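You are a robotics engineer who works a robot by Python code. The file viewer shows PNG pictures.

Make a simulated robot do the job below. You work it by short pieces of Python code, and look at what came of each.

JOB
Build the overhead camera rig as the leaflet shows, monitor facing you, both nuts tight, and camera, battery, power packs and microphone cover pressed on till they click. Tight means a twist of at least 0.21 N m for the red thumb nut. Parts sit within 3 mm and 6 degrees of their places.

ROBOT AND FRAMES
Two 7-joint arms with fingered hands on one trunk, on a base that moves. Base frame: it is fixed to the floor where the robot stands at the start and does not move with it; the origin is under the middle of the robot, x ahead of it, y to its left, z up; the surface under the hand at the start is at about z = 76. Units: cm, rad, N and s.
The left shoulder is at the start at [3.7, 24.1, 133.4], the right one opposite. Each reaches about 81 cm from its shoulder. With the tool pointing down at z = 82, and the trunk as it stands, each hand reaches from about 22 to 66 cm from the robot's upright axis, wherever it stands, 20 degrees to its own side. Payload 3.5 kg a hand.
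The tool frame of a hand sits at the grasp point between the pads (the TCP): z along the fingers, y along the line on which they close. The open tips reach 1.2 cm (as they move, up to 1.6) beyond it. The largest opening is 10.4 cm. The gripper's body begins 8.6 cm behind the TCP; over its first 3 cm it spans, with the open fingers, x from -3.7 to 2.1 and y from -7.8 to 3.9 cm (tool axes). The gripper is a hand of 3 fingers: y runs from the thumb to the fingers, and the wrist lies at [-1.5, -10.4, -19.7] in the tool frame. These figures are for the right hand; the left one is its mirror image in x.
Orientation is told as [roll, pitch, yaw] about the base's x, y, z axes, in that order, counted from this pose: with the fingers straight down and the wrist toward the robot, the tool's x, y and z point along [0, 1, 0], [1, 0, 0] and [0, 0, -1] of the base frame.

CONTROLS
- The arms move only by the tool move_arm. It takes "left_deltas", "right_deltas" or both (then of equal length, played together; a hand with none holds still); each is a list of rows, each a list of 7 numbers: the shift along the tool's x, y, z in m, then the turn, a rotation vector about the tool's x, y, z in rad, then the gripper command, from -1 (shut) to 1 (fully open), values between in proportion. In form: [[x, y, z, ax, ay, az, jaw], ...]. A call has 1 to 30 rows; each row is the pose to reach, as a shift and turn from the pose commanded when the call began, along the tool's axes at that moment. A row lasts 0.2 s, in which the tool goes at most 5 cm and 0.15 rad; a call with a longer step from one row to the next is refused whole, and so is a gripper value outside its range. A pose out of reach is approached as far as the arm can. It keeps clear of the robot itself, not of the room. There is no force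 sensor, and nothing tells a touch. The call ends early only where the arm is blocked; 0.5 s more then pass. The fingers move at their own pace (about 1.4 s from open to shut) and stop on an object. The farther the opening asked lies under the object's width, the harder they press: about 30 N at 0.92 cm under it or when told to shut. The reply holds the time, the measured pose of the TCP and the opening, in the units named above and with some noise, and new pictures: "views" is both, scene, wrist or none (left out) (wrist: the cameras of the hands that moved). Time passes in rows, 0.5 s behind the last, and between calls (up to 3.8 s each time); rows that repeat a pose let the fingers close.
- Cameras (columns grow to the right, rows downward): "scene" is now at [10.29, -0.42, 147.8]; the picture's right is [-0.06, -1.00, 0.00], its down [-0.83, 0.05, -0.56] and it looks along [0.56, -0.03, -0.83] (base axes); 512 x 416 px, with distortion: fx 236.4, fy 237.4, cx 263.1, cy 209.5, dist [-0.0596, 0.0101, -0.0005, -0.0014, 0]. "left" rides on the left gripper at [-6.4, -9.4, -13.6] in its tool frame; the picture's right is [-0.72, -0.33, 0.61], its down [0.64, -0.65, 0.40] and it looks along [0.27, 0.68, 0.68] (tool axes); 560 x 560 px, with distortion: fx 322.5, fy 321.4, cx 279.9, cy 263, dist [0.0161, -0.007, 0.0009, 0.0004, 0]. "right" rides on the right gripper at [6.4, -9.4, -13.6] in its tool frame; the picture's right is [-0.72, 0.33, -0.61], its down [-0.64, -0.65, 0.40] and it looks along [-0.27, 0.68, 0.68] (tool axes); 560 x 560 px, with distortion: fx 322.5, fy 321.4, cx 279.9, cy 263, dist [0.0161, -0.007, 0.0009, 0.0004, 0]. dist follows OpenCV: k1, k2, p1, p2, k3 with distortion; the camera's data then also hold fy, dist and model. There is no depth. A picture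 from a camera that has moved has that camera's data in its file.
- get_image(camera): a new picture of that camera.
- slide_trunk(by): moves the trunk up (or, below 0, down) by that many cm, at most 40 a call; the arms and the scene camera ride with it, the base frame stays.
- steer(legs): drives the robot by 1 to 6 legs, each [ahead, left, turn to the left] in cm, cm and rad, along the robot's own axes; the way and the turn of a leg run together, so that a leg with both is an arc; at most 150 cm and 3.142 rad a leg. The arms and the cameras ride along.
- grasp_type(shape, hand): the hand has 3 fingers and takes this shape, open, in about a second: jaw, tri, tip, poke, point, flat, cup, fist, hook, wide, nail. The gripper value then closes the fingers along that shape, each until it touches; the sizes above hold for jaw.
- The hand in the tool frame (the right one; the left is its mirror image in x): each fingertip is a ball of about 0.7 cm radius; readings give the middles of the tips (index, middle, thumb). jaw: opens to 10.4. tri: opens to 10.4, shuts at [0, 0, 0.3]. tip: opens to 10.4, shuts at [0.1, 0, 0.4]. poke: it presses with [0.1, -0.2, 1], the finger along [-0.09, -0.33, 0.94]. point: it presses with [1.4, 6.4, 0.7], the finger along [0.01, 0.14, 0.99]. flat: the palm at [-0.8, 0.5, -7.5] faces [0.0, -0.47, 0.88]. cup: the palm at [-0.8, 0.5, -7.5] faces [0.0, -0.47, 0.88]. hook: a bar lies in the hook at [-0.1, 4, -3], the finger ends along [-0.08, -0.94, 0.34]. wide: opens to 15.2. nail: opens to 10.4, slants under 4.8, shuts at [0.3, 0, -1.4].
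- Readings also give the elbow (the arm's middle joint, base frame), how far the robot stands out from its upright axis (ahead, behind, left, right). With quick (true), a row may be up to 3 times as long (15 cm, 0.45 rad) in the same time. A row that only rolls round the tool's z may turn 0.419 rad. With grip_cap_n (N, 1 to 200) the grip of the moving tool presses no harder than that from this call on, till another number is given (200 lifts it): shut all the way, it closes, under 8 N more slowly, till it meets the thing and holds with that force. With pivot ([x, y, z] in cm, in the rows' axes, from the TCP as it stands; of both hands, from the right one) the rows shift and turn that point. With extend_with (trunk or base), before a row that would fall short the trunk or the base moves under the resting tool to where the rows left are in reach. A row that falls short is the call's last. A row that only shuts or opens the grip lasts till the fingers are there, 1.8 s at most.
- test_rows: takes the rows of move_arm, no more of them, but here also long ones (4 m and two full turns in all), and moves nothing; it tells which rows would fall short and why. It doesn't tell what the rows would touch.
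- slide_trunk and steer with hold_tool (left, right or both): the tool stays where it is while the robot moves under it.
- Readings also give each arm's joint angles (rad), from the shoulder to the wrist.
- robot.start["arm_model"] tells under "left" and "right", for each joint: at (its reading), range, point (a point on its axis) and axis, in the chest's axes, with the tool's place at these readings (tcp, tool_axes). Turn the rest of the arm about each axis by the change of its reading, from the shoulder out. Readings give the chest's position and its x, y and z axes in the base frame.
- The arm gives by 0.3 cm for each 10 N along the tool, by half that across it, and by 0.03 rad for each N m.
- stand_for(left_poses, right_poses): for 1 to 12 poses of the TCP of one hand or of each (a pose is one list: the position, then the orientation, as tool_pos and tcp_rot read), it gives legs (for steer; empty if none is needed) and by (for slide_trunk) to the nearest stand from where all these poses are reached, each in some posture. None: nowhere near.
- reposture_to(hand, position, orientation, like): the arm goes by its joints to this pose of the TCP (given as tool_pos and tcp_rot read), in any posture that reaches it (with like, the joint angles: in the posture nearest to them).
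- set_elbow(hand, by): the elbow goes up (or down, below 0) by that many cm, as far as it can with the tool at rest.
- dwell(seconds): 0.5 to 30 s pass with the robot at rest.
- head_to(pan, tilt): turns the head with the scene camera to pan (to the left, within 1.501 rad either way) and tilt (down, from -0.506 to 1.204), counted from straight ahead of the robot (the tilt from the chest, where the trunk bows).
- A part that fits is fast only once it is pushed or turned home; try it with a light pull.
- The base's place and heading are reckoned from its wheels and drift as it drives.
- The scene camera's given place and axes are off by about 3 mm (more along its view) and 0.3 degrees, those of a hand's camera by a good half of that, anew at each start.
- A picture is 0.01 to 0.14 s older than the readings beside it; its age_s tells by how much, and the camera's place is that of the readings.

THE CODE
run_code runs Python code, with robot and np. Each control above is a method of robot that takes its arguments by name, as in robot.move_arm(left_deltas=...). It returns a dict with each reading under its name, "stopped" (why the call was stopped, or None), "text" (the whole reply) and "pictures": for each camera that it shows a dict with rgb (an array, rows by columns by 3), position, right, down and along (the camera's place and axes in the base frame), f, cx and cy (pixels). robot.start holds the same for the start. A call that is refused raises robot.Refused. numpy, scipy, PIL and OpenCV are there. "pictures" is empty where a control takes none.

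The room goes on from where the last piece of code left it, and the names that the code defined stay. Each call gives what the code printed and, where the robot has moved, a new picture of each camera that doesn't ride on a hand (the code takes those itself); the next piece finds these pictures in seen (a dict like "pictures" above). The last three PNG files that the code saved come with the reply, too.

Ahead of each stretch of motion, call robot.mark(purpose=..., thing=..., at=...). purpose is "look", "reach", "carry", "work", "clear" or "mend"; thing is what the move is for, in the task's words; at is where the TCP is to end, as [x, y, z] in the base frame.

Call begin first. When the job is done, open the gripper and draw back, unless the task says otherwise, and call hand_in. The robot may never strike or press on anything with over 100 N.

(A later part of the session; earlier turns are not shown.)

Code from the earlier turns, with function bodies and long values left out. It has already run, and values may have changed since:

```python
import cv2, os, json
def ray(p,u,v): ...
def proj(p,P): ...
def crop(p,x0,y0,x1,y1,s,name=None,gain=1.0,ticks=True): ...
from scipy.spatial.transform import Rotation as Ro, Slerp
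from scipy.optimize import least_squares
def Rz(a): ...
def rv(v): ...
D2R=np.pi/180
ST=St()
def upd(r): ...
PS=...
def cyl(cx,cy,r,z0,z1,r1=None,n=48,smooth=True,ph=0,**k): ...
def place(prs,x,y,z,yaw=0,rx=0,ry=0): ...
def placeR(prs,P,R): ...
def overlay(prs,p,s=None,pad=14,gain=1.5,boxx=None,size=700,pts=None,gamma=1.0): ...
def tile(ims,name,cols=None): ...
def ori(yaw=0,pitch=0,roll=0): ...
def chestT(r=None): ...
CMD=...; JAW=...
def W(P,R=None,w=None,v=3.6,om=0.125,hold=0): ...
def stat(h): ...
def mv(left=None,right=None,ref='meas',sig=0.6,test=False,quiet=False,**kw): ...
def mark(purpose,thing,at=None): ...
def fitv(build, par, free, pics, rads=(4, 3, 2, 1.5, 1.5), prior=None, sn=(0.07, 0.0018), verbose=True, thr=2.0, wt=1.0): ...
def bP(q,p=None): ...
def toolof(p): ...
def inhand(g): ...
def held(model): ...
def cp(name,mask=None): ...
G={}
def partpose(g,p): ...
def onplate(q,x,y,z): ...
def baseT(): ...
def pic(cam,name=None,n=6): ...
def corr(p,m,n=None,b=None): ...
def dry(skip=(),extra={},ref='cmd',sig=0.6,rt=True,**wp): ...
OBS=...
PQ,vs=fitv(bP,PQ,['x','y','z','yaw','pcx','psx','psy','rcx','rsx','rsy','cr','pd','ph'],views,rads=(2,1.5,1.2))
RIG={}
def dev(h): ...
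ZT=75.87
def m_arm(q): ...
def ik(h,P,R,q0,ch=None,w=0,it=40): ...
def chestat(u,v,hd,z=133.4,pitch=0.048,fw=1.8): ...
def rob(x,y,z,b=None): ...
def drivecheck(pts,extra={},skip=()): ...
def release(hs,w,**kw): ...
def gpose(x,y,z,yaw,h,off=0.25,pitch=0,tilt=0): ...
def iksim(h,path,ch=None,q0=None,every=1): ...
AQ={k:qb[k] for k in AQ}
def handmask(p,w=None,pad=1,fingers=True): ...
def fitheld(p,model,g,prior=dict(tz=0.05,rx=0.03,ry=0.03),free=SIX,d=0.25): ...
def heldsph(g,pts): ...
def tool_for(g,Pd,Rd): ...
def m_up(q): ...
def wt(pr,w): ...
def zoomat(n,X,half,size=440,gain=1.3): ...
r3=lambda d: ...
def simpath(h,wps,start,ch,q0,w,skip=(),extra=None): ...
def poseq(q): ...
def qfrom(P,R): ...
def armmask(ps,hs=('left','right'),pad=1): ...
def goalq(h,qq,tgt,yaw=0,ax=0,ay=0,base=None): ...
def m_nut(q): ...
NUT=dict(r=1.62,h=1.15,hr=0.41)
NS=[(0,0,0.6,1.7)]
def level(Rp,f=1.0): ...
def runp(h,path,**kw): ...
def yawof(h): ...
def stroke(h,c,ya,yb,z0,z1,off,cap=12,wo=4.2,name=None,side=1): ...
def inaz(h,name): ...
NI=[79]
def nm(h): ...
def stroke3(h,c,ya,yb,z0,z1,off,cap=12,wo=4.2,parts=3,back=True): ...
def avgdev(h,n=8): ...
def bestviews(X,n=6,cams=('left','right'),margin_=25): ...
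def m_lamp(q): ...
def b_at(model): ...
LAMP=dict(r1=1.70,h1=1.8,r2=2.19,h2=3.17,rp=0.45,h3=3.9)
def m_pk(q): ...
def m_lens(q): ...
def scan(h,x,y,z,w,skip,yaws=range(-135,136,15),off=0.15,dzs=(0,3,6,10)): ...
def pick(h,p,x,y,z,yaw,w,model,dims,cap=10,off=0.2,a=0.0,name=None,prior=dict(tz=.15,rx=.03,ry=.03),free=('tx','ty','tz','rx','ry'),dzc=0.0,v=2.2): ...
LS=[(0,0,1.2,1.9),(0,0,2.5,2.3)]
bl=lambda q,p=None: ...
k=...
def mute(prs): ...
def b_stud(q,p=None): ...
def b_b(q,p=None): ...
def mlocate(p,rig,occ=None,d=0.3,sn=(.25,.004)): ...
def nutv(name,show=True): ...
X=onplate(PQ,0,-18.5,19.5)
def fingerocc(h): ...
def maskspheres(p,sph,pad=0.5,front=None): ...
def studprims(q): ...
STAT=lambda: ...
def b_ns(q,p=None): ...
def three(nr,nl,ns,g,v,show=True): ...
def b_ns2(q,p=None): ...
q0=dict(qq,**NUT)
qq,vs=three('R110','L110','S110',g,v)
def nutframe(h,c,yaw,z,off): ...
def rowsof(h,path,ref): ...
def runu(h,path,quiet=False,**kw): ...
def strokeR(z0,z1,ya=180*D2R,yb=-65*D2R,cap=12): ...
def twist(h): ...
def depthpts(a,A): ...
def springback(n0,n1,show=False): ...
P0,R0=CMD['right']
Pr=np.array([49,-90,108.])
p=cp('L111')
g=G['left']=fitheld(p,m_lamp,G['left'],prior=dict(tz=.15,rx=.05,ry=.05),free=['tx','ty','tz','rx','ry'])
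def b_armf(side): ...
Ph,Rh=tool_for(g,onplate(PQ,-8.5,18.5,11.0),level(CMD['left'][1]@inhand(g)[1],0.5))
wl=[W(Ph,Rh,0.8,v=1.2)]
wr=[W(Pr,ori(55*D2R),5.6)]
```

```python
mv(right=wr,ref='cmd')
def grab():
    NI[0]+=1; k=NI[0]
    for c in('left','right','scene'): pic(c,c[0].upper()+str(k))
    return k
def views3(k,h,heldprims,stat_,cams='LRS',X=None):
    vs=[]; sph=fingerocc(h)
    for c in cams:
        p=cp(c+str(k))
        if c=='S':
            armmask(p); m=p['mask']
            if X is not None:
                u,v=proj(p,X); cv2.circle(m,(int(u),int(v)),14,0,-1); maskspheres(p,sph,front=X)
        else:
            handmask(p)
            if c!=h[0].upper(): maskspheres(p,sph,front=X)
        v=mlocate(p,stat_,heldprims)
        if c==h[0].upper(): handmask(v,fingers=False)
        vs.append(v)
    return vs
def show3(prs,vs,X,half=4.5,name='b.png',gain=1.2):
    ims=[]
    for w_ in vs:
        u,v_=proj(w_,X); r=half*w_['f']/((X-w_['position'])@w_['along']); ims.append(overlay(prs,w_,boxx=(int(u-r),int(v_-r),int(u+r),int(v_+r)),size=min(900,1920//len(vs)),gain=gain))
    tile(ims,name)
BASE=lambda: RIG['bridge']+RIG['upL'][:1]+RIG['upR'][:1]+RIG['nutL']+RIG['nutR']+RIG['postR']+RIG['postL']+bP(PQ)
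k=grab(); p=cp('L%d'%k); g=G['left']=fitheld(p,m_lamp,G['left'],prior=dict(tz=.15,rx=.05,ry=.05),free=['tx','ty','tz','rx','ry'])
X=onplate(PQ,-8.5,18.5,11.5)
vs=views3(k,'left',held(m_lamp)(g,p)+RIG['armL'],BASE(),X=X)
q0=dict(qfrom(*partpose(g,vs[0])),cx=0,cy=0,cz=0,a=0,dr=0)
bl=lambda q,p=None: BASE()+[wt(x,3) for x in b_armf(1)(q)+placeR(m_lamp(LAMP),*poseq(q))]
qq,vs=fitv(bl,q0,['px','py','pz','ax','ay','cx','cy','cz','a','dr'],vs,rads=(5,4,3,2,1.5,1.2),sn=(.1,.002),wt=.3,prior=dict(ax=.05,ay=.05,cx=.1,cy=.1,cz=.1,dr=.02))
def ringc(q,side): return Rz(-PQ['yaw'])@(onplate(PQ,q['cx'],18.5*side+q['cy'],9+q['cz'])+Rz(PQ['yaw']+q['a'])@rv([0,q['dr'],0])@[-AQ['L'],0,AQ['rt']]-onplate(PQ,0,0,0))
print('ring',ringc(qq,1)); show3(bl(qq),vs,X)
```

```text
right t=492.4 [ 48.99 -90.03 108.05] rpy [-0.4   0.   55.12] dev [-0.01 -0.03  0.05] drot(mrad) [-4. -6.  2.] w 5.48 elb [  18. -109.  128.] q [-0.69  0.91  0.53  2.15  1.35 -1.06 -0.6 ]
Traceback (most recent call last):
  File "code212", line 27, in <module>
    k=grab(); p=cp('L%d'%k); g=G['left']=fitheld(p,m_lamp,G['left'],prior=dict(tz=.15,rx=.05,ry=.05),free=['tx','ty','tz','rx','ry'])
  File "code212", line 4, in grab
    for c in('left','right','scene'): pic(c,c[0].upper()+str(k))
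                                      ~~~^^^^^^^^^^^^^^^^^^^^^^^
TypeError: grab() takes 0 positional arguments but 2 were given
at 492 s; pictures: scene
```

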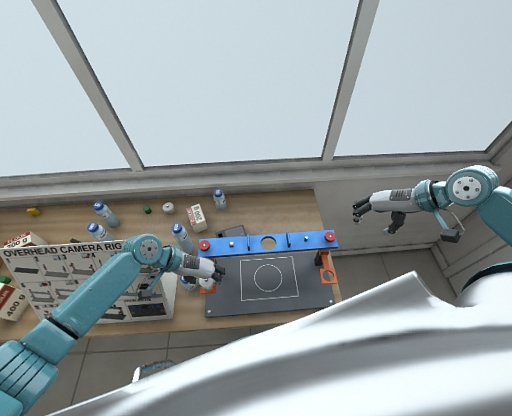

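```python
import dis,gc,linecache,types
grab3=grab
print([ (f.__code__.co_filename,f.__code__.co_argcount) for f in gc.get_objects() if isinstance(f,types.FunctionType) and f.__name__=='grab'])
hits=[(k,i) for k,v in linecache.cache.items() if len(v)==4 for i,l in enumerate(v[2]) if l.startswith('def grab')]
print(hits)
dis.dis(pic)
print({k:(type(v).__name__,getattr(v,'shape',None),getattr(v,'dtype',None)) for k,v in PS['R123'].items()})
```

```text
[('code212', 0)]
[('code2', 1), ('code8', 26), ('code212', 1)]
   8            RESUME                   0

   9            LOAD_GLOBAL              1 (grab + NULL)
                LOAD_FAST_LOAD_FAST      2 (cam, n)
                CALL                     2
                STORE_FAST               3 (p)
                LOAD_GLOBAL              3 (B2T + NULL)
                LOAD_FAST                3 (p)
                LOAD_CONST               1 ('position')
                BINARY_SUBSCR
                CALL                     1
                LOAD_FAST                3 (p)
                LOAD_CONST               1 ('position')
                STORE_SUBSCR

  10            LOAD_CONST               2 (('right', 'down', 'along'))
                GET_ITER
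        L1:     FOR_ITER                26 (to L2)
                STORE_FAST               4 (k)
                LOAD_GLOBAL              4 (RT)
                LOAD_ATTR                6 (T)
                LOAD_FAST_LOAD_FAST     52 (p, k)
                BINARY_SUBSCR
                BINARY_OP                4 (@)
                LOAD_FAST_LOAD_FAST     52 (p, k)
                STORE_SUBSCR
                JUMP_BACKWARD           28 (to L1)
        L2:     END_FOR
                POP_TOP

  11            LOAD_GLOBAL              8 (ST)
                LOAD_ATTR               10 (r)
                LOAD_ATTR               13 (items + NULL|self)
                CALL                     0
                GET_ITER
                LOAD_FAST_AND_CLEAR      4 (k)
                LOAD_FAST_AND_CLEAR      5 (v)
                SWAP                     3
        L3:     BUILD_MAP                0
                SWAP                     2
                GET_ITER
        L4:     FOR_ITER                15 (to L7)
                UNPACK_SEQUENCE          2
                STORE_FAST_STORE_FAST   69 (k, v)
                LOAD_FAST                4 (k)
                LOAD_CONST               3 (('pictures', 'text'))
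                CONTAINS_OP              1
        L5:     POP_JUMP_IF_TRUE         2 (to L6)
                JUMP_BACKWARD           13 (to L4)
        L6:     LOAD_FAST_LOAD_FAST     69 (k, v)
                MAP_ADD                  2
                JUMP_BACKWARD           17 (to L4)
        L7:     END_FOR
                POP_TOP
        L8:     SWAP                     3
                STORE_FAST               5 (v)
                STORE_FAST               4 (k)
                LOAD_FAST                3 (p)
                LOAD_CONST               4 ('r')
                STORE_SUBSCR
                LOAD_FAST_LOAD_FAST      3 (cam, p)
                LOAD_CONST               5 ('cam')
                STORE_SUBSCR

  12            LOAD_FAST                1 (name)
                COPY                     1
                TO_BOOL
                POP_JUMP_IF_TRUE        40 (to L9)
                POP_TOP
                LOAD_CONST               6 ('%s%d')
                LOAD_FAST                0 (cam)
                LOAD_CONST               7 (0)
                BINARY_SUBSCR
                LOAD_ATTR               15 (upper + NULL|self)
                CALL                     0
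                LOAD_CONST               8 (100)
                LOAD_GLOBAL             17 (len + NULL)
                LOAD_GLOBAL             18 (PS)
                CALL                     1
                BINARY_OP                0 (+)
                BUILD_TUPLE              2
                BINARY_OP                6 (%)
        L9:     LOAD_FAST                3 (p)
                LOAD_CONST               9 ('name')
                STORE_SUBSCR
                LOAD_GLOBAL             20 (STAND)
                LOAD_FAST                3 (p)
                LOAD_CONST              10 ('stand')
                STORE_SUBSCR
                LOAD_GLOBAL             22 (np)
                LOAD_ATTR               24 (r_)
                LOAD_GLOBAL             27 (baseT + NULL)
                CALL                     0
                LOAD_CONST               0 (None)
                LOAD_CONST              11 (2)
                BINARY_SLICE
                LOAD_CONST               7 (0)
                BUILD_TUPLE              2
                BINARY_SUBSCR
                LOAD_FAST                3 (p)
                LOAD_CONST              12 ('org')
                STORE_SUBSCR

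  13            LOAD_FAST                0 (cam)
                LOAD_CONST              13 ('scene')
                COMPARE_OP             119 (bool(!=))
                POP_JUMP_IF_FALSE       14 (to L10)
                LOAD_GLOBAL             29 (poseT + NULL)
                LOAD_FAST                0 (cam)
                CALL                     1
                LOAD_FAST                3 (p)
                LOAD_CONST              14 ('tool')
                STORE_SUBSCR

  14   L10:     LOAD_FAST                3 (p)
                LOAD_GLOBAL             18 (PS)
                LOAD_FAST                3 (p)
                LOAD_CONST               9 ('name')
                BINARY_SUBSCR
                STORE_SUBSCR

  15            LOAD_GLOBAL             31 (corr + NULL)
                LOAD_FAST                3 (p)
                LOAD_GLOBAL             32 (CAL)
                LOAD_FAST                0 (cam)
                BINARY_SUBSCR
                CALL                     2
                RETURN_VALUE

  --   L11:     SWAP                     2
                POP_TOP

  11            SWAP                     3
                STORE_FAST               5 (v)
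                STORE_FAST               4 (k)
                RERAISE                  0
ExceptionTable:
  L3 to L5 -> L11 [3]
  L6 to L8 -> L11 [3]
{'position': ('ndarray', (3,), dtype('float64')), 'right': ('ndarray', (3,), dtype('float64')), 'down': ('ndarray', (3,), dtype('float64')), 'along': ('ndarray', (3,), dtype('float64')), 'f': ('float', None, None), 'cx': ('float', None, None), 'cy': ('float', None, None), 'fy': ('float', None, None), 'dist': ('ndarray', (5,), dtype('float64')), 'model': ('str', None, None), 'age_s': ('float', None, None), 'rgb': ('ndarray', (560, 560, 3), dtype('float64')), 'r': ('dict', None, None), 'cam': ('str', None, None), 'name': ('str', None, None), 'stand': ('tuple', None, None), 'org': ('ndarray', (3,), dtype('float64')), 'tool': ('tuple', None, None)}
at 492 s; pictures: none, as the robot has not moved
```

```python
src=linecache.cache['code8'][2]; i=26; j=i+1
while j<len(src) and src[j].startswith((' ','\t')): j+=1
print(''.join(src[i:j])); exec(''.join(src[i:j]))
import collections
cnt=collections.defaultdict(list)
for k,v in linecache.cache.items():
    if k.startswith('code') and len(v)==4:
        for l in v[2]:
            if l.startswith('def '): cnt[l.split('(')[0][4:]].append(int(k[4:]))
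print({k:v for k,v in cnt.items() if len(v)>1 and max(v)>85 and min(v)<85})
```

```text
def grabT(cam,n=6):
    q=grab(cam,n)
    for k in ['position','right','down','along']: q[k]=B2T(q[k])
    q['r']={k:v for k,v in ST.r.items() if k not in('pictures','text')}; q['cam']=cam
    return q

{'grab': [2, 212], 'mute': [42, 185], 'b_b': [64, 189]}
at 492 s; pictures: none, as the robot has not moved
```

```python
src=linecache.cache['code2'][2]; i=1; j=i+1
while j<len(src) and src[j].startswith((' ','\t')): j+=1
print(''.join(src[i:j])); exec(''.join(src[i:j]))
def grab3():
    NI[0]+=1; k=NI[0]
    for c in('left','right','scene'): pic(c,c[0].upper()+str(k))
    return k
k=grab3(); p=cp('L%d'%k); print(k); g=G['left']=fitheld(p,m_lamp,G['left'],prior=dict(tz=.15,rx=.05,ry=.05),free=['tx','ty','tz','rx','ry'])
X=onplate(PQ,-8.5,18.5,11.5)
vs=views3(k,'left',held(m_lamp)(g,p)+RIG['armL'],BASE(),X=X)
q0=dict(qfrom(*partpose(g,vs[0])),cx=0,cy=0,cz=0,a=0,dr=0)
bl=lambda q,p=None: BASE()+[wt(x,3) for x in b_armf(1)(q)+placeR(m_lamp(LAMP),*poseq(q))]
qq,vs=fitv(bl,q0,['px','py','pz','ax','ay','cx','cy','cz','a','dr'],vs,rads=(5,4,3,2,1.5,1.2),sn=(.1,.002),wt=.3,prior=dict(ax=.05,ay=.05,cx=.1,cy=.1,cz=.1,dr=.02))
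def ringc(q,side): return Rz(-PQ['yaw'])@(onplate(PQ,q['cx'],18.5*side+q['cy'],9+q['cz'])+Rz(PQ['yaw']+q['a'])@rv([0,q['dr'],0])@[-AQ['L'],0,AQ['rt']]-onplate(PQ,0,0,0))
print('ring',ringc(qq,1)); show3(bl(qq),vs,X)
```

```text
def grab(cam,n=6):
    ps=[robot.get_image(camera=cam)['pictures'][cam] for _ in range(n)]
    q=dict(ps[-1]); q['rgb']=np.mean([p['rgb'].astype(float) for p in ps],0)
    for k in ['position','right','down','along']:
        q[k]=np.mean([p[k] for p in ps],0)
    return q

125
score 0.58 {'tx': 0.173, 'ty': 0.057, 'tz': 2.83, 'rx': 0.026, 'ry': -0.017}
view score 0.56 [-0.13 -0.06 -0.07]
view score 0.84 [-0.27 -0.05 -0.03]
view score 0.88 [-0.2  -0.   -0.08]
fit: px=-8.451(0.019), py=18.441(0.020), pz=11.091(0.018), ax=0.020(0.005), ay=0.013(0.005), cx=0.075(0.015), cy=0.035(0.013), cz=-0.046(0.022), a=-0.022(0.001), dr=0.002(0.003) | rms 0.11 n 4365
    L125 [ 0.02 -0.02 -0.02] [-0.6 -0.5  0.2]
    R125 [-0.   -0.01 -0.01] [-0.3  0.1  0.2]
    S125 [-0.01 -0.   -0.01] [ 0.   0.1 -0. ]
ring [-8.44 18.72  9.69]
at 492 s; pictures: b.png
```

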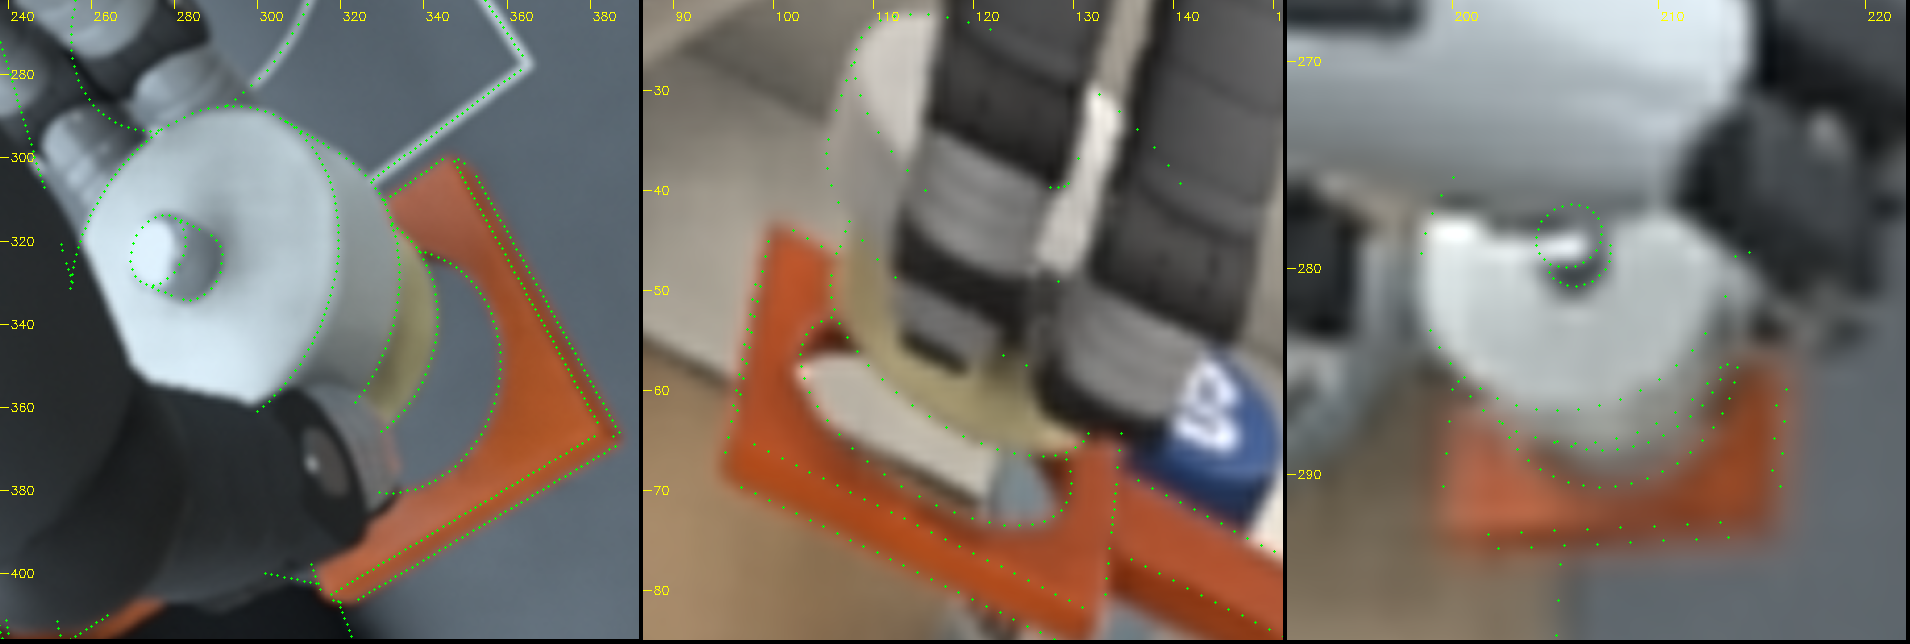

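```python
rc=ringc(qq,1)
P1,R1=goalq('left',qq,(rc[0],rc[1],10.1),yaw=qq['az']); P2,R2=goalq('left',qq,(rc[0],rc[1],8.9),yaw=qq['az'])
print(CMD['left'][0],P1,P2)
mark('carry','lamp',P2-[0,0,1])
mv(left=[W(P1,R1,0.8,v=0.7),W(P2,R2,0.8,v=0.45)],ref='cmd')
def lampfit(h,side,qprev,z,cams='LRS'):
    k=grab3(); p=cp(h[0].upper()+str(k)); g=G[h]=fitheld(p,m_lamp,G[h],prior=dict(tz=.15,rx=.05,ry=.05),free=['tx','ty','tz','rx','ry'])
    X=onplate(PQ,-8.5,18.5*side,z+1.5)
    vs=views3(k,h,held(m_lamp)(g,p)+b_armf(side)(qprev),BASE(),X=X,cams=cams)
    q0=dict(qprev,**qfrom(*partpose(g,vs[cams.index(h[0].upper())])))
    bl=lambda q,p=None: BASE()+[wt(x,3) for x in b_armf(side)(q)+placeR(m_lamp(LAMP),*poseq(q))]
    qq,vs=fitv(bl,q0,['px','py','pz','ax','ay','cx','cy','cz','a','dr'],vs,rads=(5,4,3,2,1.5,1.2),sn=(.1,.002),wt=.3,prior=dict(ax=.05,ay=.05,cx=.1,cy=.1,cz=.1,dr=.02))
    print('ring',ringc(qq,side)); show3(bl(qq),vs,X); return qq,vs
qq,vs=lampfit('left',1,qq,8.9)
```

```text
[ 44.45 -45.97  90.94] [ 44.43 -45.64  89.94] [ 44.43 -45.64  88.74]
left t=493.7 [ 44.44 -45.68  88.91] rpy [  1.15  -1.55 -87.89] dev [ 0.01 -0.04  0.17] drot(mrad) [-0.  0.  2.] w 3.72 elb [ 21. -25. 118.] q [ 0.53  0.34 -1.01  1.22  1.32 -1.04 -1.37]
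score 0.56 {'tx': 0.113, 'ty': -0.028, 'tz': 2.739, 'rx': 0.024, 'ry': -0.023}
view score 0.57 [-0.   -0.09  0.03]
view score 0.84 [-0.26 -0.04 -0.03]
view score 0.89 [-0.06  0.15 -0.02]
fit: px=-8.431(0.027), py=18.674(0.030), pz=8.992(0.023), ax=0.004(0.006), ay=-0.001(0.008), cx=0.071(0.015), cy=0.020(0.013), cz=-0.070(0.020), a=-0.021(0.001), dr=0.006(0.002) | rms 0.10 n 4175
    L126 [ 0.01 -0.03 -0.01] [-0.7 -0.1  0.1]
    R126 [-0.   -0.01 -0.01] [-0.2  0.1 -0.1]
    S126 [-0.    0.01 -0.01] [ 0.1  0.1 -0. ]
ring [-8.44 18.7   9.7 ]
at 494 s; pictures: scene, b.png
```

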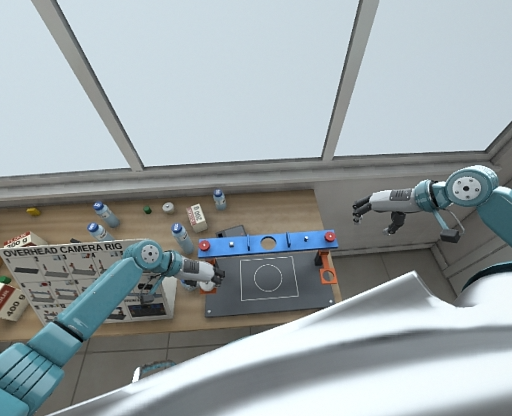

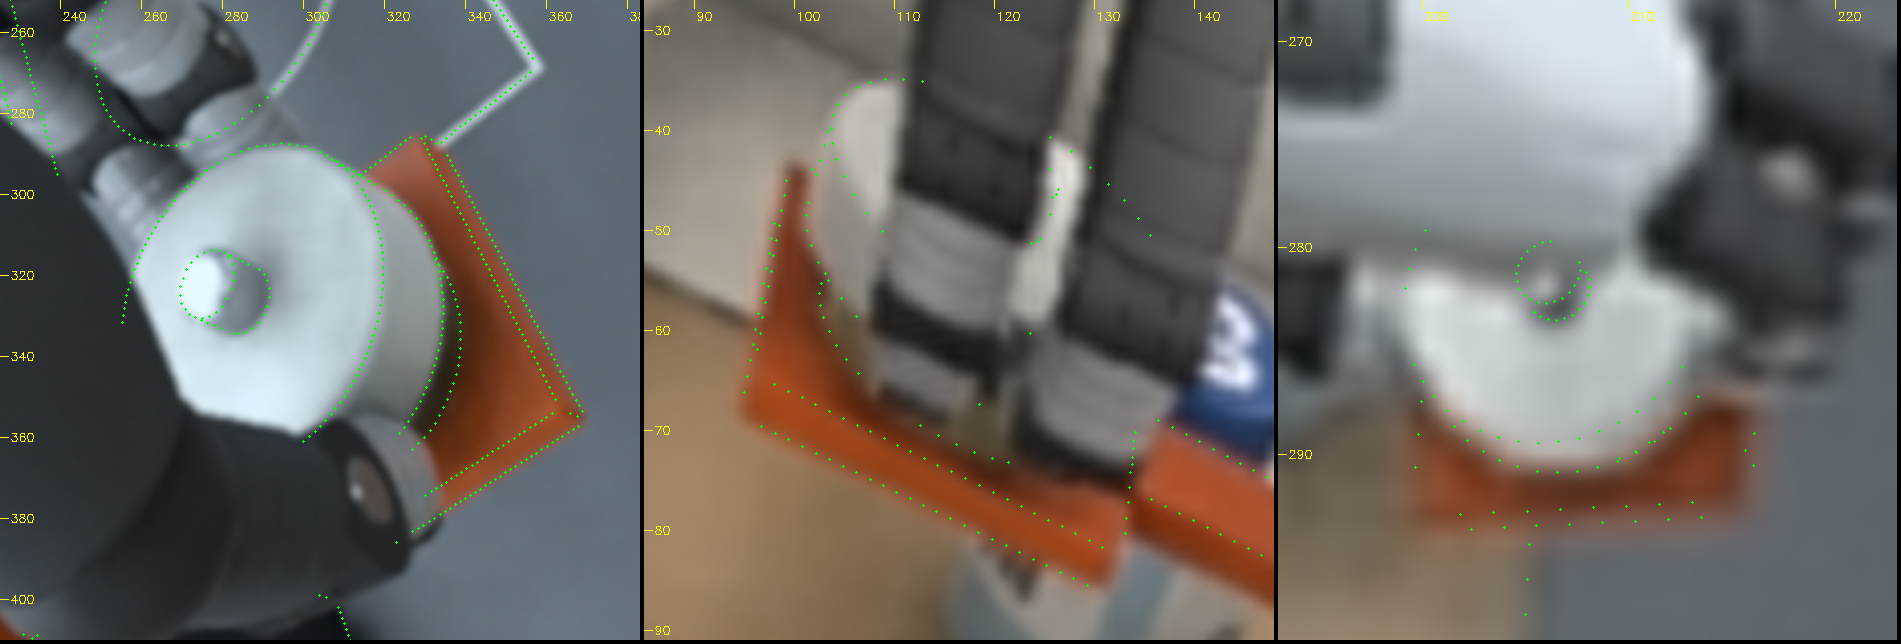

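```python
import inspect
import linecache,re
def src(name):
    out=None
    ks=sorted([k for k in linecache.cache if k.startswith('code')],key=lambda k:int(re.sub(r'\D','',k) or 0))
    for k in ks:
        L=linecache.cache[k][2]
        for i,l in enumerate(L):
            if l.startswith('def '+name+'('):
                j=i+1
                while j<len(L) and (L[j].startswith(' ') or not L[j].strip()): j+=1
                out=''.join(L[i:j])
    return out
print(qq, ringc(qq,1), dev('left'), CMD['left'])
print({k:v for k,v in OBS.items()})
print(list(RIG) if isinstance(RIG,dict) else len(RIG))
```

```text
<lambda> ()
{'px': -8.431030871149076, 'py': 18.674191916673042, 'pz': 8.99159157716134, 'ax': 0.004492982589179534, 'ay': -0.0009512640741436706, 'az': np.float64(0.12080311737996782), 'cx': 0.07117707630114858, 'cy': 0.019966669886014886, 'cz': -0.06970227872689128, 'a': -0.020673556098781486, 'dr': 0.0061946821806971855} [-8.44 18.7   9.7 ] [ 0.01 -0.04  0.17] (array([ 44.43, -45.64,  88.74]), array([[ 1.  ,  0.03,  0.02],
       [ 0.04, -1.  , -0.03],
       [ 0.02,  0.03, -1.  ]]))
{'table': [<Prim object at 0x7f77561fbbd0>], 'wall': [<Prim object at 0x7f77559b41d0>, <Prim object at 0x7f77559b4150>], 'leaflet': [<Prim object at 0x7f77561fba50>, <Prim object at 0x7f77561fbd50>, <Prim object at 0x7f77561fa0d0>], 'b60': [<Prim object at 0x7f77561fab50>, <Prim object at 0x7f77561f9fd0>], 'b180': [<Prim object at 0x7f77561fa4d0>, <Prim object at 0x7f776179ce50>], 'b90': [<Prim object at 0x7f7756181f50>, <Prim object at 0x7f7756181850>], 'b135': [<Prim object at 0x7f7756181fd0>, <Prim object at 0x7f7756182050>], 'b120': [<Prim object at 0x7f77559b4b50>, <Prim object at 0x7f77559b50d0>], 'f200': [<Prim object at 0x7f7756183dd0>], 'f300': [<Prim object at 0x7f7756183bd0>],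 'f400': [<Prim object at 0x7f7756183e50>], 'tray': [<Prim object at 0x7f7756183c50>], 'card': [<Prim object at 0x7f7756183ad0>, <Prim object at 0x7f7756182f50>], 'plate': [<Prim object at 0x7f7756183d50>], 'lamp1': [<Prim object at 0x7f77561820d0>], 'pk1': [<Prim object at 0x7f7756182150>], 'pk2': [<Prim object at 0x7f77559fced0>], 'lens': [<Prim object at 0x7f77559ffa50>], 'batt': [<Prim object at 0x7f77559ffad0>], 'mic': [<Prim object at 0x7f77559ffb50>], 'cover': [<Prim object at 0x7f77559ffbd0>], 'monitor': [<Prim object at 0x7f77559ffe50>, <Prim object at 0x7f77559b53d0>], 'camera': [<Prim object at 0x7f77559ffed0>], 'postL': [<Prim object at 0x7f77559b57d0>, <Prim object at 0x7f77559b5c50>, <Prim object at 0x7f77559b5cd0>], 'postR': [<Prim object at 0x7f77559b4bd0>, <Prim object at 0x7f77559b5bd0>, <Prim object at 0x7f77559b5950>], 'armL': [<Prim object at 0x7f77559b4c50>, <Prim object at 0x7f77559156d0>, <Prim object at 0x7f77559153d0>], 'armR': [<Prim object at 0x7f7755852a50>, <Prim object at 0x7f7755852d50>, <Prim object at 0x7f77558522d0>], 'upR': [<Prim object at 0x7f7755915550>, <Prim object at 0x7f7755915e50>], 'upL': [<Prim object at 0x7f776179e150>, <Prim object at 0x7f77554ce650>], 'rbridge': [<Prim object at 0x7f77554cf650>, <Prim object at 0x7f77554cd5d0>, <Prim object at 0x7f77554cf2d0>, <Prim object at 0x7f77554cebd0>, <Prim object at 0x7f77554cef50>], 'nutL': [<Prim object at 0x7f7755595d50>], 'nutR': [<Prim object at 0x7f7755720950>]}
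['postL', 'postR', 'armL', 'armR', 'upR', 'upL', 'bridge', 'nutL', 'nutR']
at 494 s; pictures: none, as the robot has not moved
```

```python
XL=np.array([48,-11.5,90.0])
bv=bestviews(XL,n=12); print(bv)
ims=[zoomat(n,XL,22,size=480,gain=1.0) for n in bv[:8]]
tile(ims,'a.png',cols=4)
```

```text
['R93', 'R1', 'R36', 'R40', 'R35', 'L27', 'R26', 'R18', 'L94', 'L56', 'L54', 'L53']
at 494 s; pictures: a.png
```

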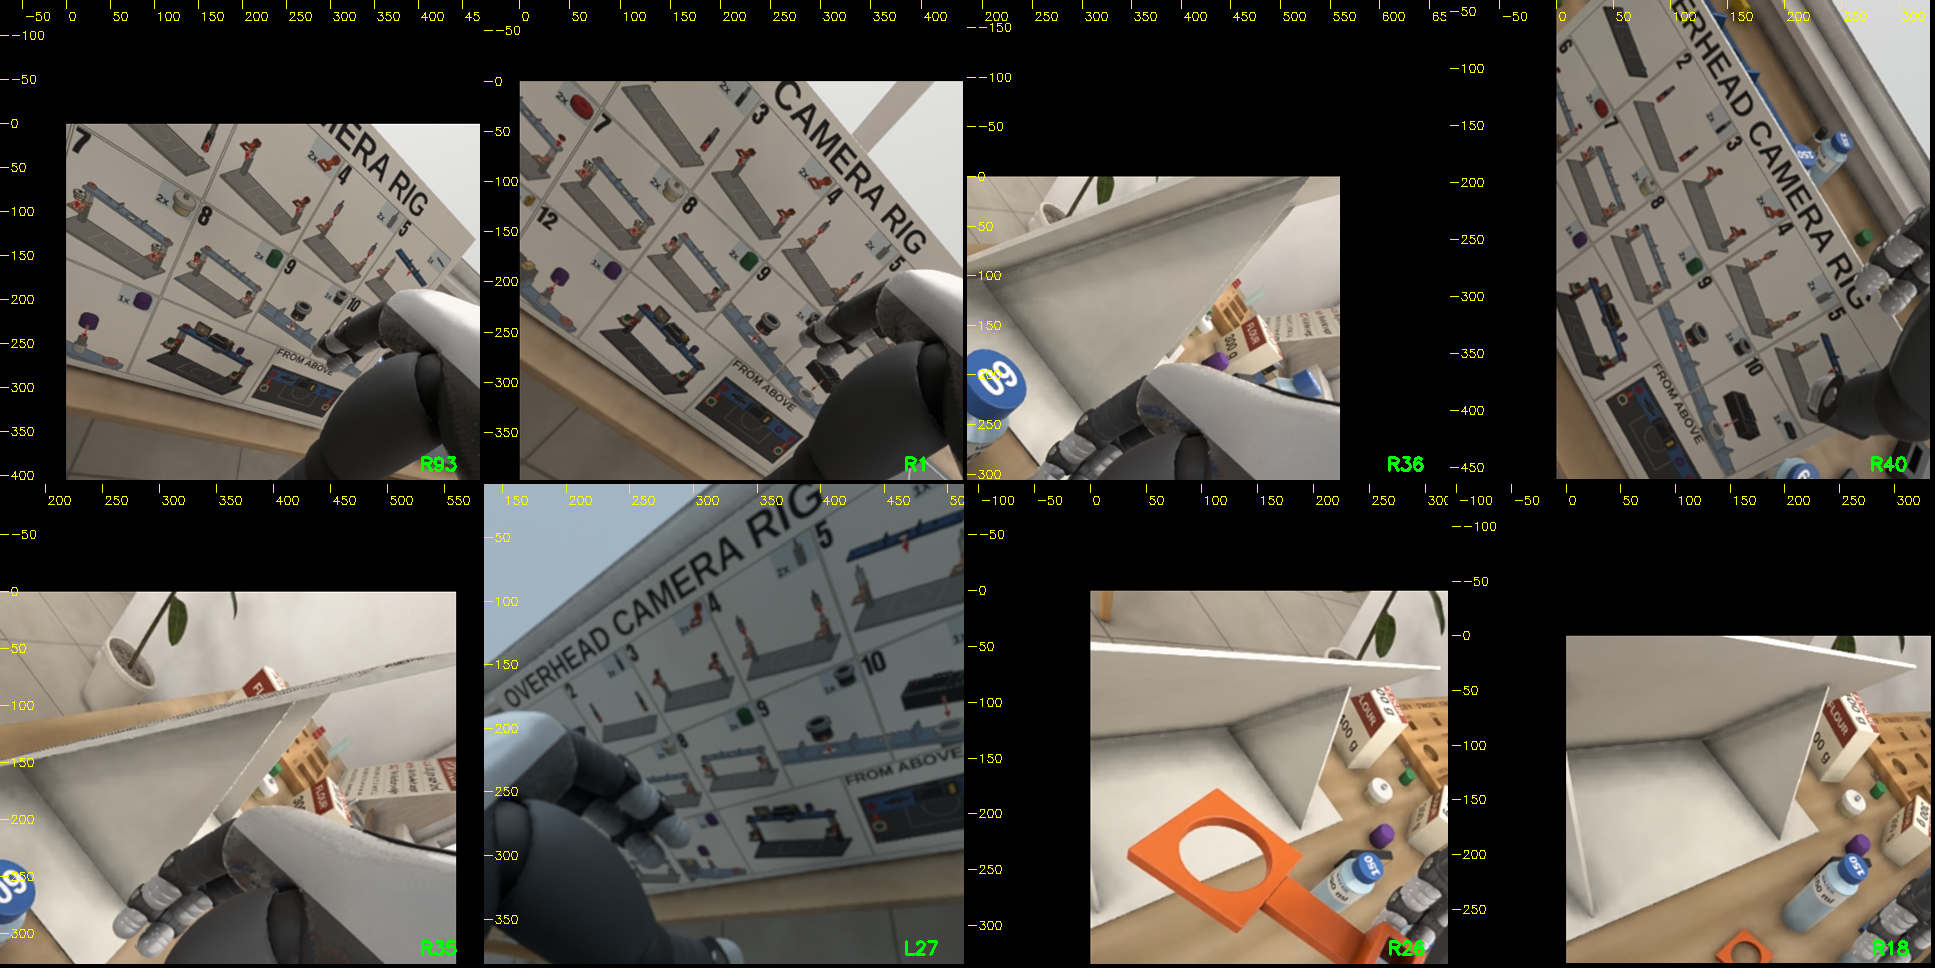

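```python
Pc,Rc=CMD['left']
d=Rz(PQ['yaw'])@np.array([-0.03,-0.2,0])
Pt=Pc+d+[0,0,-1.12]
mark('carry','left lamp',Pt)
runp('left',[(Pc+d*0.3+[0,0,-0.35],Rc,JAW['left']),(Pc+d*0.7+[0,0,-0.7],Rc,JAW['left']),(Pc+d+[0,0,-1.0],Rc,JAW['left']),(Pt,Rc,JAW['left'])])
print(dev('left'))
qq,vs=lampfit('left',1,qq,8.0)
```

```text
left t=494.8 [ 44.34 -45.94  87.8 ] rpy [  1.32  -1.6  -87.95] dev [-0.06 -0.11  0.18] drot(mrad) [-1. -3.  1.] w 3.76 elb [ 21. -25. 118.] q [ 0.52  0.32 -1.01  1.16  1.32 -1.02 -1.41]
[-0.06 -0.11  0.18]
score 0.55 {'tx': 0.144, 'ty': -0.022, 'tz': 2.768, 'rx': 0.024, 'ry': -0.009}
view score 0.56 [ 0.03 -0.12 -0.12]
view score 0.83 [-0.16  0.01  0.02]
view score 0.88 [-0.01  0.16  0.04]
fit: px=-8.416(0.028), py=18.513(0.027), pz=7.916(0.022), ax=-0.002(0.006), ay=-0.012(0.008), cx=0.067(0.016), cy=-0.007(0.014), cz=-0.093(0.020), a=-0.011(0.002), dr=-0.018(0.003) | rms 0.11 n 4158
    L127 [-0.03  0.02 -0.02] [0.3 0.7 0.2]
    R127 [ 0.01 -0.02 -0.01] [-0.2 -0.1 -0.5]
    S127 [-0.01 -0.01  0.01] [-0.1  0.2  0.3]
ring [-8.46 18.59  9.47]
at 495 s; pictures: scene, b.png
```

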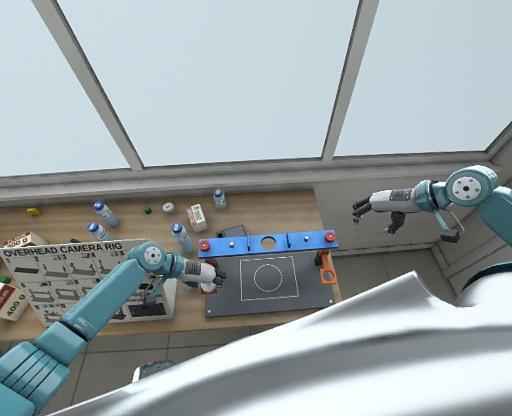

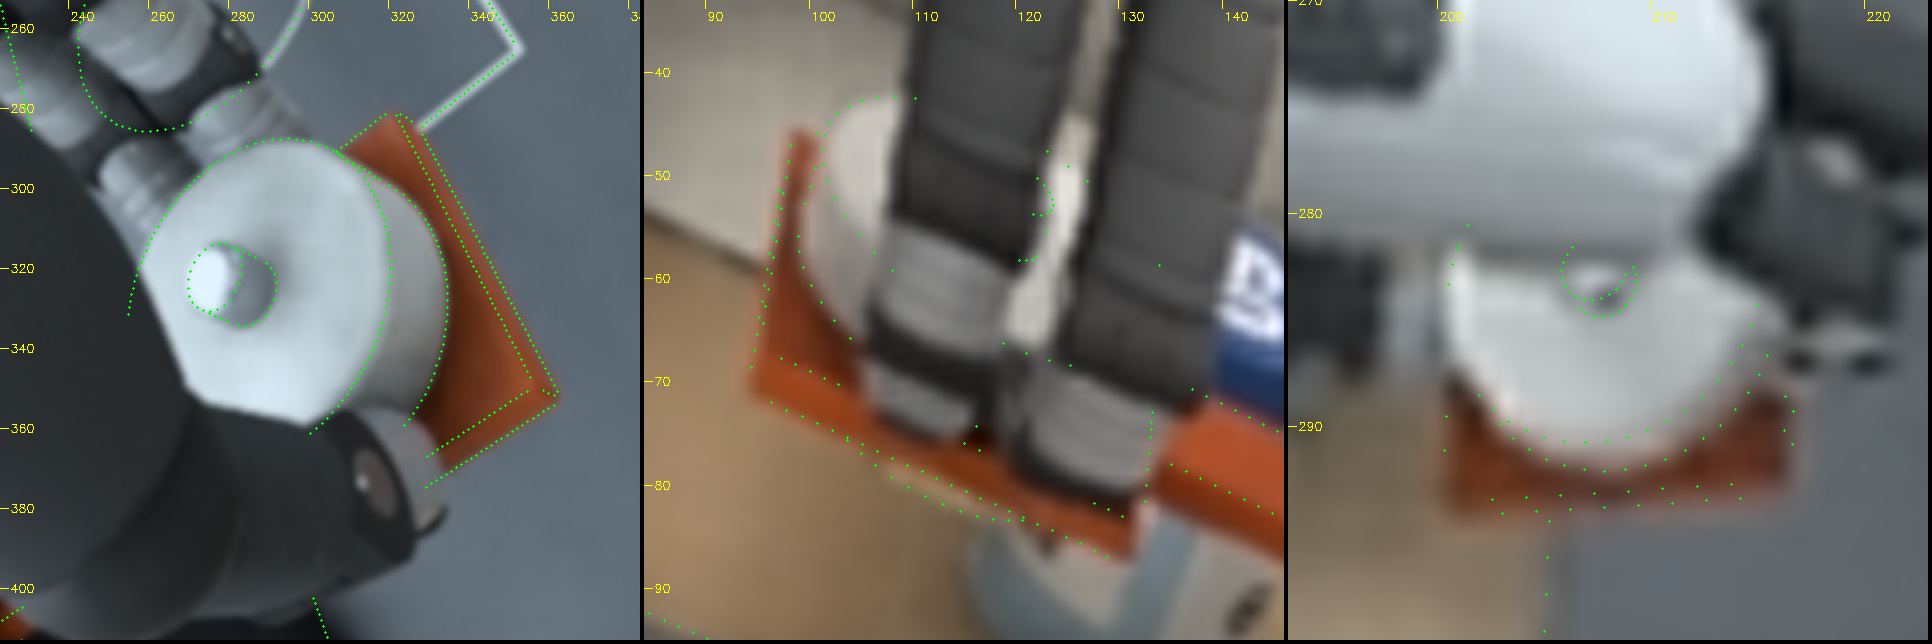

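```python
print(CMD['right'],baseT(),chestT())
scan('left',54.45,31.0,ZT+1.7,4.0,('pk2',),yaws=range(-135,136,15))
scan('right',81.58,-25.41,ZT+3.1,5.6,('lamp1',),yaws=range(-135,136,15))
scan('right',82.14,-16.05,ZT+1.7,4.0,('pk1',),yaws=range(-135,136,15))
scan('left',82.14,-16.05,ZT+1.7,4.0,('pk1',),yaws=range(-135,136,15))
scan('left',76.48,50.89,ZT+4.3,6.4,('lens',),yaws=range(-135,136,15))
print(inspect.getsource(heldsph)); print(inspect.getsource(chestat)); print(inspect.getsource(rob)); print(LS,NS)
```

```text
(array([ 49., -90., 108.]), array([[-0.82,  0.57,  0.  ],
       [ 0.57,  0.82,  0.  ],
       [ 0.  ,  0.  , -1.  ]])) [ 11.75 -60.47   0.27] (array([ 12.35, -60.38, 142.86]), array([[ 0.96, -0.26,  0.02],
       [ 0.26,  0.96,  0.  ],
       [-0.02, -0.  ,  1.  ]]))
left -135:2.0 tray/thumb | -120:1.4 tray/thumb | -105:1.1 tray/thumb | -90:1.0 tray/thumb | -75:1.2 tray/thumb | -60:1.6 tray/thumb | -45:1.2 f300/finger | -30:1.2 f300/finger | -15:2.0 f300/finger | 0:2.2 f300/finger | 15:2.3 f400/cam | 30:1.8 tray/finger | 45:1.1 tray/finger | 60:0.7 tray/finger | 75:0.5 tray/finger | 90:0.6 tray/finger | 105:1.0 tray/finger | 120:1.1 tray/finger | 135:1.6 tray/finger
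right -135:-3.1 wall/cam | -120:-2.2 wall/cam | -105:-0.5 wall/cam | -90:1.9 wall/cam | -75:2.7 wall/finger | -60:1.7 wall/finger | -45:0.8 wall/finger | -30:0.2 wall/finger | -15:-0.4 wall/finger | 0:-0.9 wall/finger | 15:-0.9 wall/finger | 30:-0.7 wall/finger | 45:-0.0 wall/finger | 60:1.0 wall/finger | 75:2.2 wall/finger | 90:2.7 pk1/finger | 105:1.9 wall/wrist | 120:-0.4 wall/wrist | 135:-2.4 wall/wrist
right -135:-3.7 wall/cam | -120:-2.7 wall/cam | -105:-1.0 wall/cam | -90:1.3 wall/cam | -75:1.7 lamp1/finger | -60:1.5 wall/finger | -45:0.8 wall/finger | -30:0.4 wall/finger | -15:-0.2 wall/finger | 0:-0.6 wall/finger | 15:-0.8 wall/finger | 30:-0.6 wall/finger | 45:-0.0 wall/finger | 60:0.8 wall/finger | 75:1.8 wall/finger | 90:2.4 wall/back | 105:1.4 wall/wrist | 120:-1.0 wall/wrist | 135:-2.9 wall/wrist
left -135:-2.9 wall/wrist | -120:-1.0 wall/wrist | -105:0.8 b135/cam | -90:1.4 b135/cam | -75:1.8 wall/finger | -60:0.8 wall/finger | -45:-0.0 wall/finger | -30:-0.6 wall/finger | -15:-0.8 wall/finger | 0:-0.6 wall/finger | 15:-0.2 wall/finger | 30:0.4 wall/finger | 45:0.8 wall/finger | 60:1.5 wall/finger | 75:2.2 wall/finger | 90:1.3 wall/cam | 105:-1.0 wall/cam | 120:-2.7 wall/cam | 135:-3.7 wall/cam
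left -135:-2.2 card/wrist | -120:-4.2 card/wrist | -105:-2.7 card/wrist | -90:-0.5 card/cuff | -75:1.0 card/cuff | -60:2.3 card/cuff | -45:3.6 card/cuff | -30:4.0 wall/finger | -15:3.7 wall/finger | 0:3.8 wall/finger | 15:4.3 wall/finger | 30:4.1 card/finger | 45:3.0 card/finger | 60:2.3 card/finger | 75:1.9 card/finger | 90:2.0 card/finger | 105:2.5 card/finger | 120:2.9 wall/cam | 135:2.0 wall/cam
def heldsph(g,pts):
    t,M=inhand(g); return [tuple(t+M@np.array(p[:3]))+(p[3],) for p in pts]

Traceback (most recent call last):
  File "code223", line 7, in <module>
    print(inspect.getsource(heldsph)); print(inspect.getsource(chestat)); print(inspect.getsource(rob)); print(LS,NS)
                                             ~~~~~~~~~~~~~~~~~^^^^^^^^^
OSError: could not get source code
at 495 s; pictures: none, as the robot has not moved
```

```python
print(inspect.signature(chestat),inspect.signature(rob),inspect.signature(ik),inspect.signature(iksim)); print(LS)
Pc,Rc=CMD['left']
OBS['lampL']=place(m_lamp(LAMP),*onplate(PQ,-8.45,18.55,7.9))
Lc=rob(44,16,120); Rl=ori(baseT()[2]-12*D2R)
WL=[W(Pc+[0,0,5],Rc,5.6,v=2.5),W(Pc+[-1,0,16],Rc,5.2),W(Lc,Rl,4.0)]
WR=[W([49,-90,120],ori(baseT()[2]+32*D2R),5.6)]
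dry(left=WL,right=WR,skip=('lampL','armL'))
qL0=np.array(ST.r['left_joint angles'])
for st in [(12,18,0),(12,8,10),(12,4,15)]:
    print(st); ch=chestat(st[0],st[1],st[2]*D2R,133)
    for yaw in(-8,0):
        Pg,Rg=gpose(54.45,31,ZT+1.7,yaw*D2R,'left',off=0.15)
        P0=np.array([st[0],st[1],0])+Rz(st[2]*D2R)@[44,16,110]
        simpath('left',[(Pg+[0,0,15],Rg),(Pg,Rg)],(P0,ori((st[2]-12)*D2R)),ch,np.array([0.3,0.4,-0.5,1.8,0.8,-0.6,-0.3]),4.0,skip=('pk2','table'))
```

```text
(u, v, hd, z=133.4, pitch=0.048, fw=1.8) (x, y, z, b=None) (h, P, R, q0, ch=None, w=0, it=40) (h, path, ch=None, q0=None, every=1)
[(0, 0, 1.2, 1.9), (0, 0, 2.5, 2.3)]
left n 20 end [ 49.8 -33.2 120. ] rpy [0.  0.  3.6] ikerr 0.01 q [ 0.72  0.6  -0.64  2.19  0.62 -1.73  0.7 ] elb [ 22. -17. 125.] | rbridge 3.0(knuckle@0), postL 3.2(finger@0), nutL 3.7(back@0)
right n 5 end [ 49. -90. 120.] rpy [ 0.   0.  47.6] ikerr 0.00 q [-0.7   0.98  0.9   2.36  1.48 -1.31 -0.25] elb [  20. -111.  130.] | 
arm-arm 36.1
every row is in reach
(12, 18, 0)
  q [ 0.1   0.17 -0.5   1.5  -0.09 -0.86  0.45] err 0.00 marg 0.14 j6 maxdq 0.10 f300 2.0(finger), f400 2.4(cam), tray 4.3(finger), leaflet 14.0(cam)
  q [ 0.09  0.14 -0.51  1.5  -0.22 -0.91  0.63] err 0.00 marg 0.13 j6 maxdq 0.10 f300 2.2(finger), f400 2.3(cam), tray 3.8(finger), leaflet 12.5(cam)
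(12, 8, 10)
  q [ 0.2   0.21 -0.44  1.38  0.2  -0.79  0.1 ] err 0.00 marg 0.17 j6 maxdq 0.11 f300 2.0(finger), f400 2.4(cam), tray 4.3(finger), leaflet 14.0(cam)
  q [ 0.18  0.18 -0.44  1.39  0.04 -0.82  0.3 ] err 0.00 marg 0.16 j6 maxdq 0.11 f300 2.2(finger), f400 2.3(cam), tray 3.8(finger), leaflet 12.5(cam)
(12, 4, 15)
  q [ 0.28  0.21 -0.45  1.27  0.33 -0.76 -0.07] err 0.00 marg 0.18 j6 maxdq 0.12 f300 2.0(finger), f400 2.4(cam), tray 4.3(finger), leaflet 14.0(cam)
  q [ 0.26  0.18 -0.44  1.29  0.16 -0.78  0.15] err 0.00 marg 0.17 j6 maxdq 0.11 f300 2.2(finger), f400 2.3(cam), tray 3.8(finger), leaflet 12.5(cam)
at 495 s; pictures: scene
```

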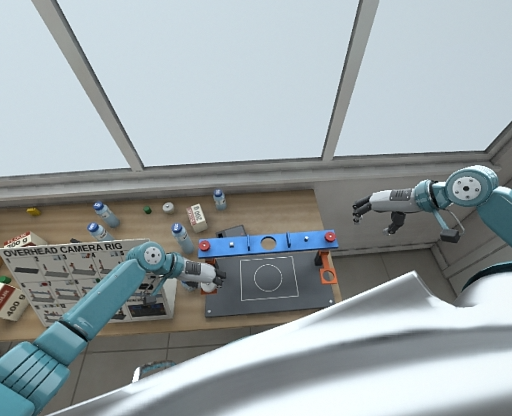

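```python
Lc=rob(47.5,13.2,113); Rl=ori(baseT()[2]-18*D2R)
WL=[W(Pc+[0,0,5],Rc,5.6,v=2.5),W(Pc+[-0.5,0,16],Rc,5.2),W(Lc,Rl,4.0)]
WR=[W([49,-90,120],ori(baseT()[2]+32*D2R),5.6,v=1.0)]
mark('clear','left lamp',Lc)
release(['left'],5.6)
k=grab3()
tile([zoomat('L%d'%k,onplate(PQ,-8.5,18.5,10),5,size=600),zoomat('R%d'%k,onplate(PQ,-8.5,18.5,10),5,size=600)],'a.png')
dry(left=WL,right=WR,skip=('lampL','armL'))
```

```text
left t=496.2 [ 44.4  -45.85  87.66] rpy [  1.26  -1.43 -87.95] dev [ 0.   -0.01  0.04] drot(mrad) [ 2. -2.  1.] w 5.52 elb [ 21. -26. 118.] q [ 0.52  0.32 -1.01  1.16  1.32 -1.02 -1.41]
left n 19 end [ 53.93 -34.95 113.  ] rpy [ 0.   0.  -2.4] ikerr 0.01 q [ 0.63  0.5  -0.69  1.96  0.51 -1.49  0.52] elb [ 22. -20. 122.] | rbridge 3.0(knuckle@0), postL 3.2(finger@0), nutL 3.7(back@0)
right n 14 end [ 49. -90. 120.] rpy [ 0.   0.  47.6] ikerr 0.00 q [-0.69  0.98  0.9   2.36  1.47 -1.31 -0.25] elb [  20. -111.  130.] | 
arm-arm 34.6
every row is in reach
at 496 s; pictures: scene, a.png
```

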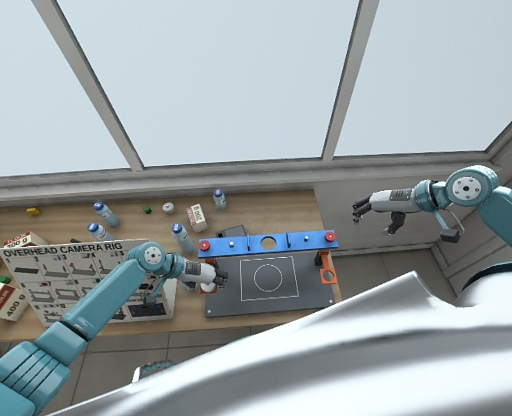

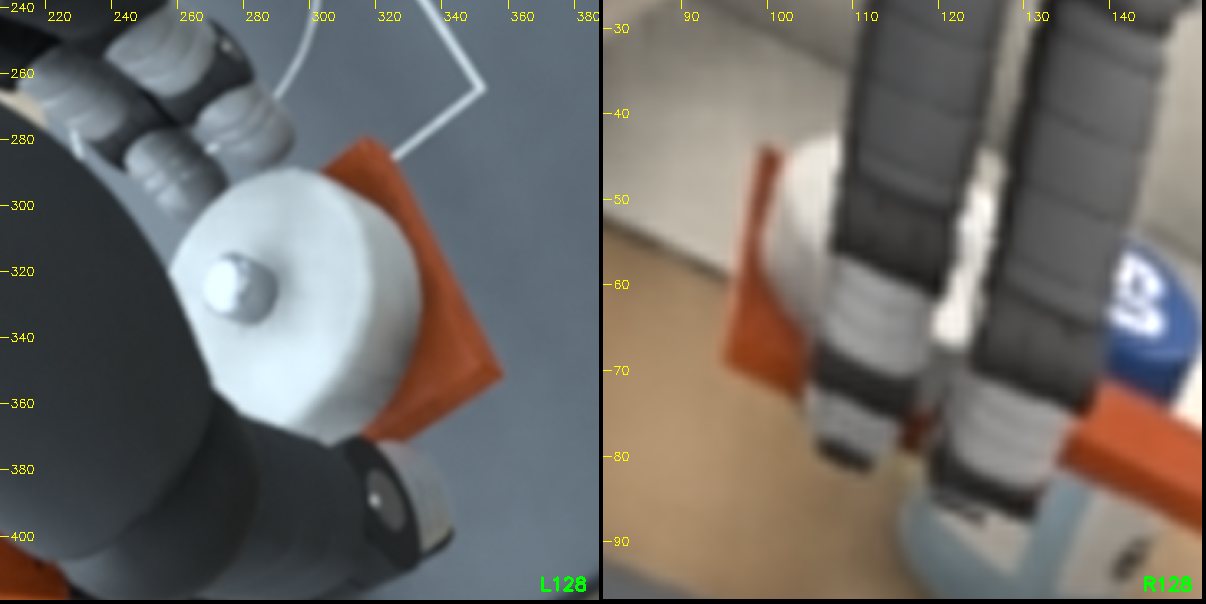

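```python
mv(left=WL,right=WR,ref='cmd')
k=grab3()
tile([zoomat('L%d'%k,onplate(PQ,-8.5,18.5,10),8,size=600),zoomat('R%d'%k,onplate(PQ,-8.5,18.5,10),8,size=600),zoomat('S%d'%k,onplate(PQ,-8.5,18.5,10),8,size=600)],'a.png')
drivecheck([(12,6,15.5*D2R)])
```

```text
left t=500.4 [ 53.94 -35.01 113.11] rpy [-0.29  0.06 -2.52] dev [ 0.01 -0.06  0.11] drot(mrad) [-5.  1. -3.] w 4.06 elb [ 21. -20. 122.] q [ 0.63  0.48 -0.68  1.95  0.51 -1.49  0.51]
right t=500.4 [ 49.01 -89.97 119.89] rpy [-0.11  0.11 47.73] dev [ 0.01  0.03 -0.11] drot(mrad) [-3. -0.  1.] w 5.48 elb [  20. -111.  130.] q [-0.68  0.98  0.89  2.35  1.47 -1.32 -0.25]
drive: max u 12.0
at 500 s; pictures: scene, a.png
```

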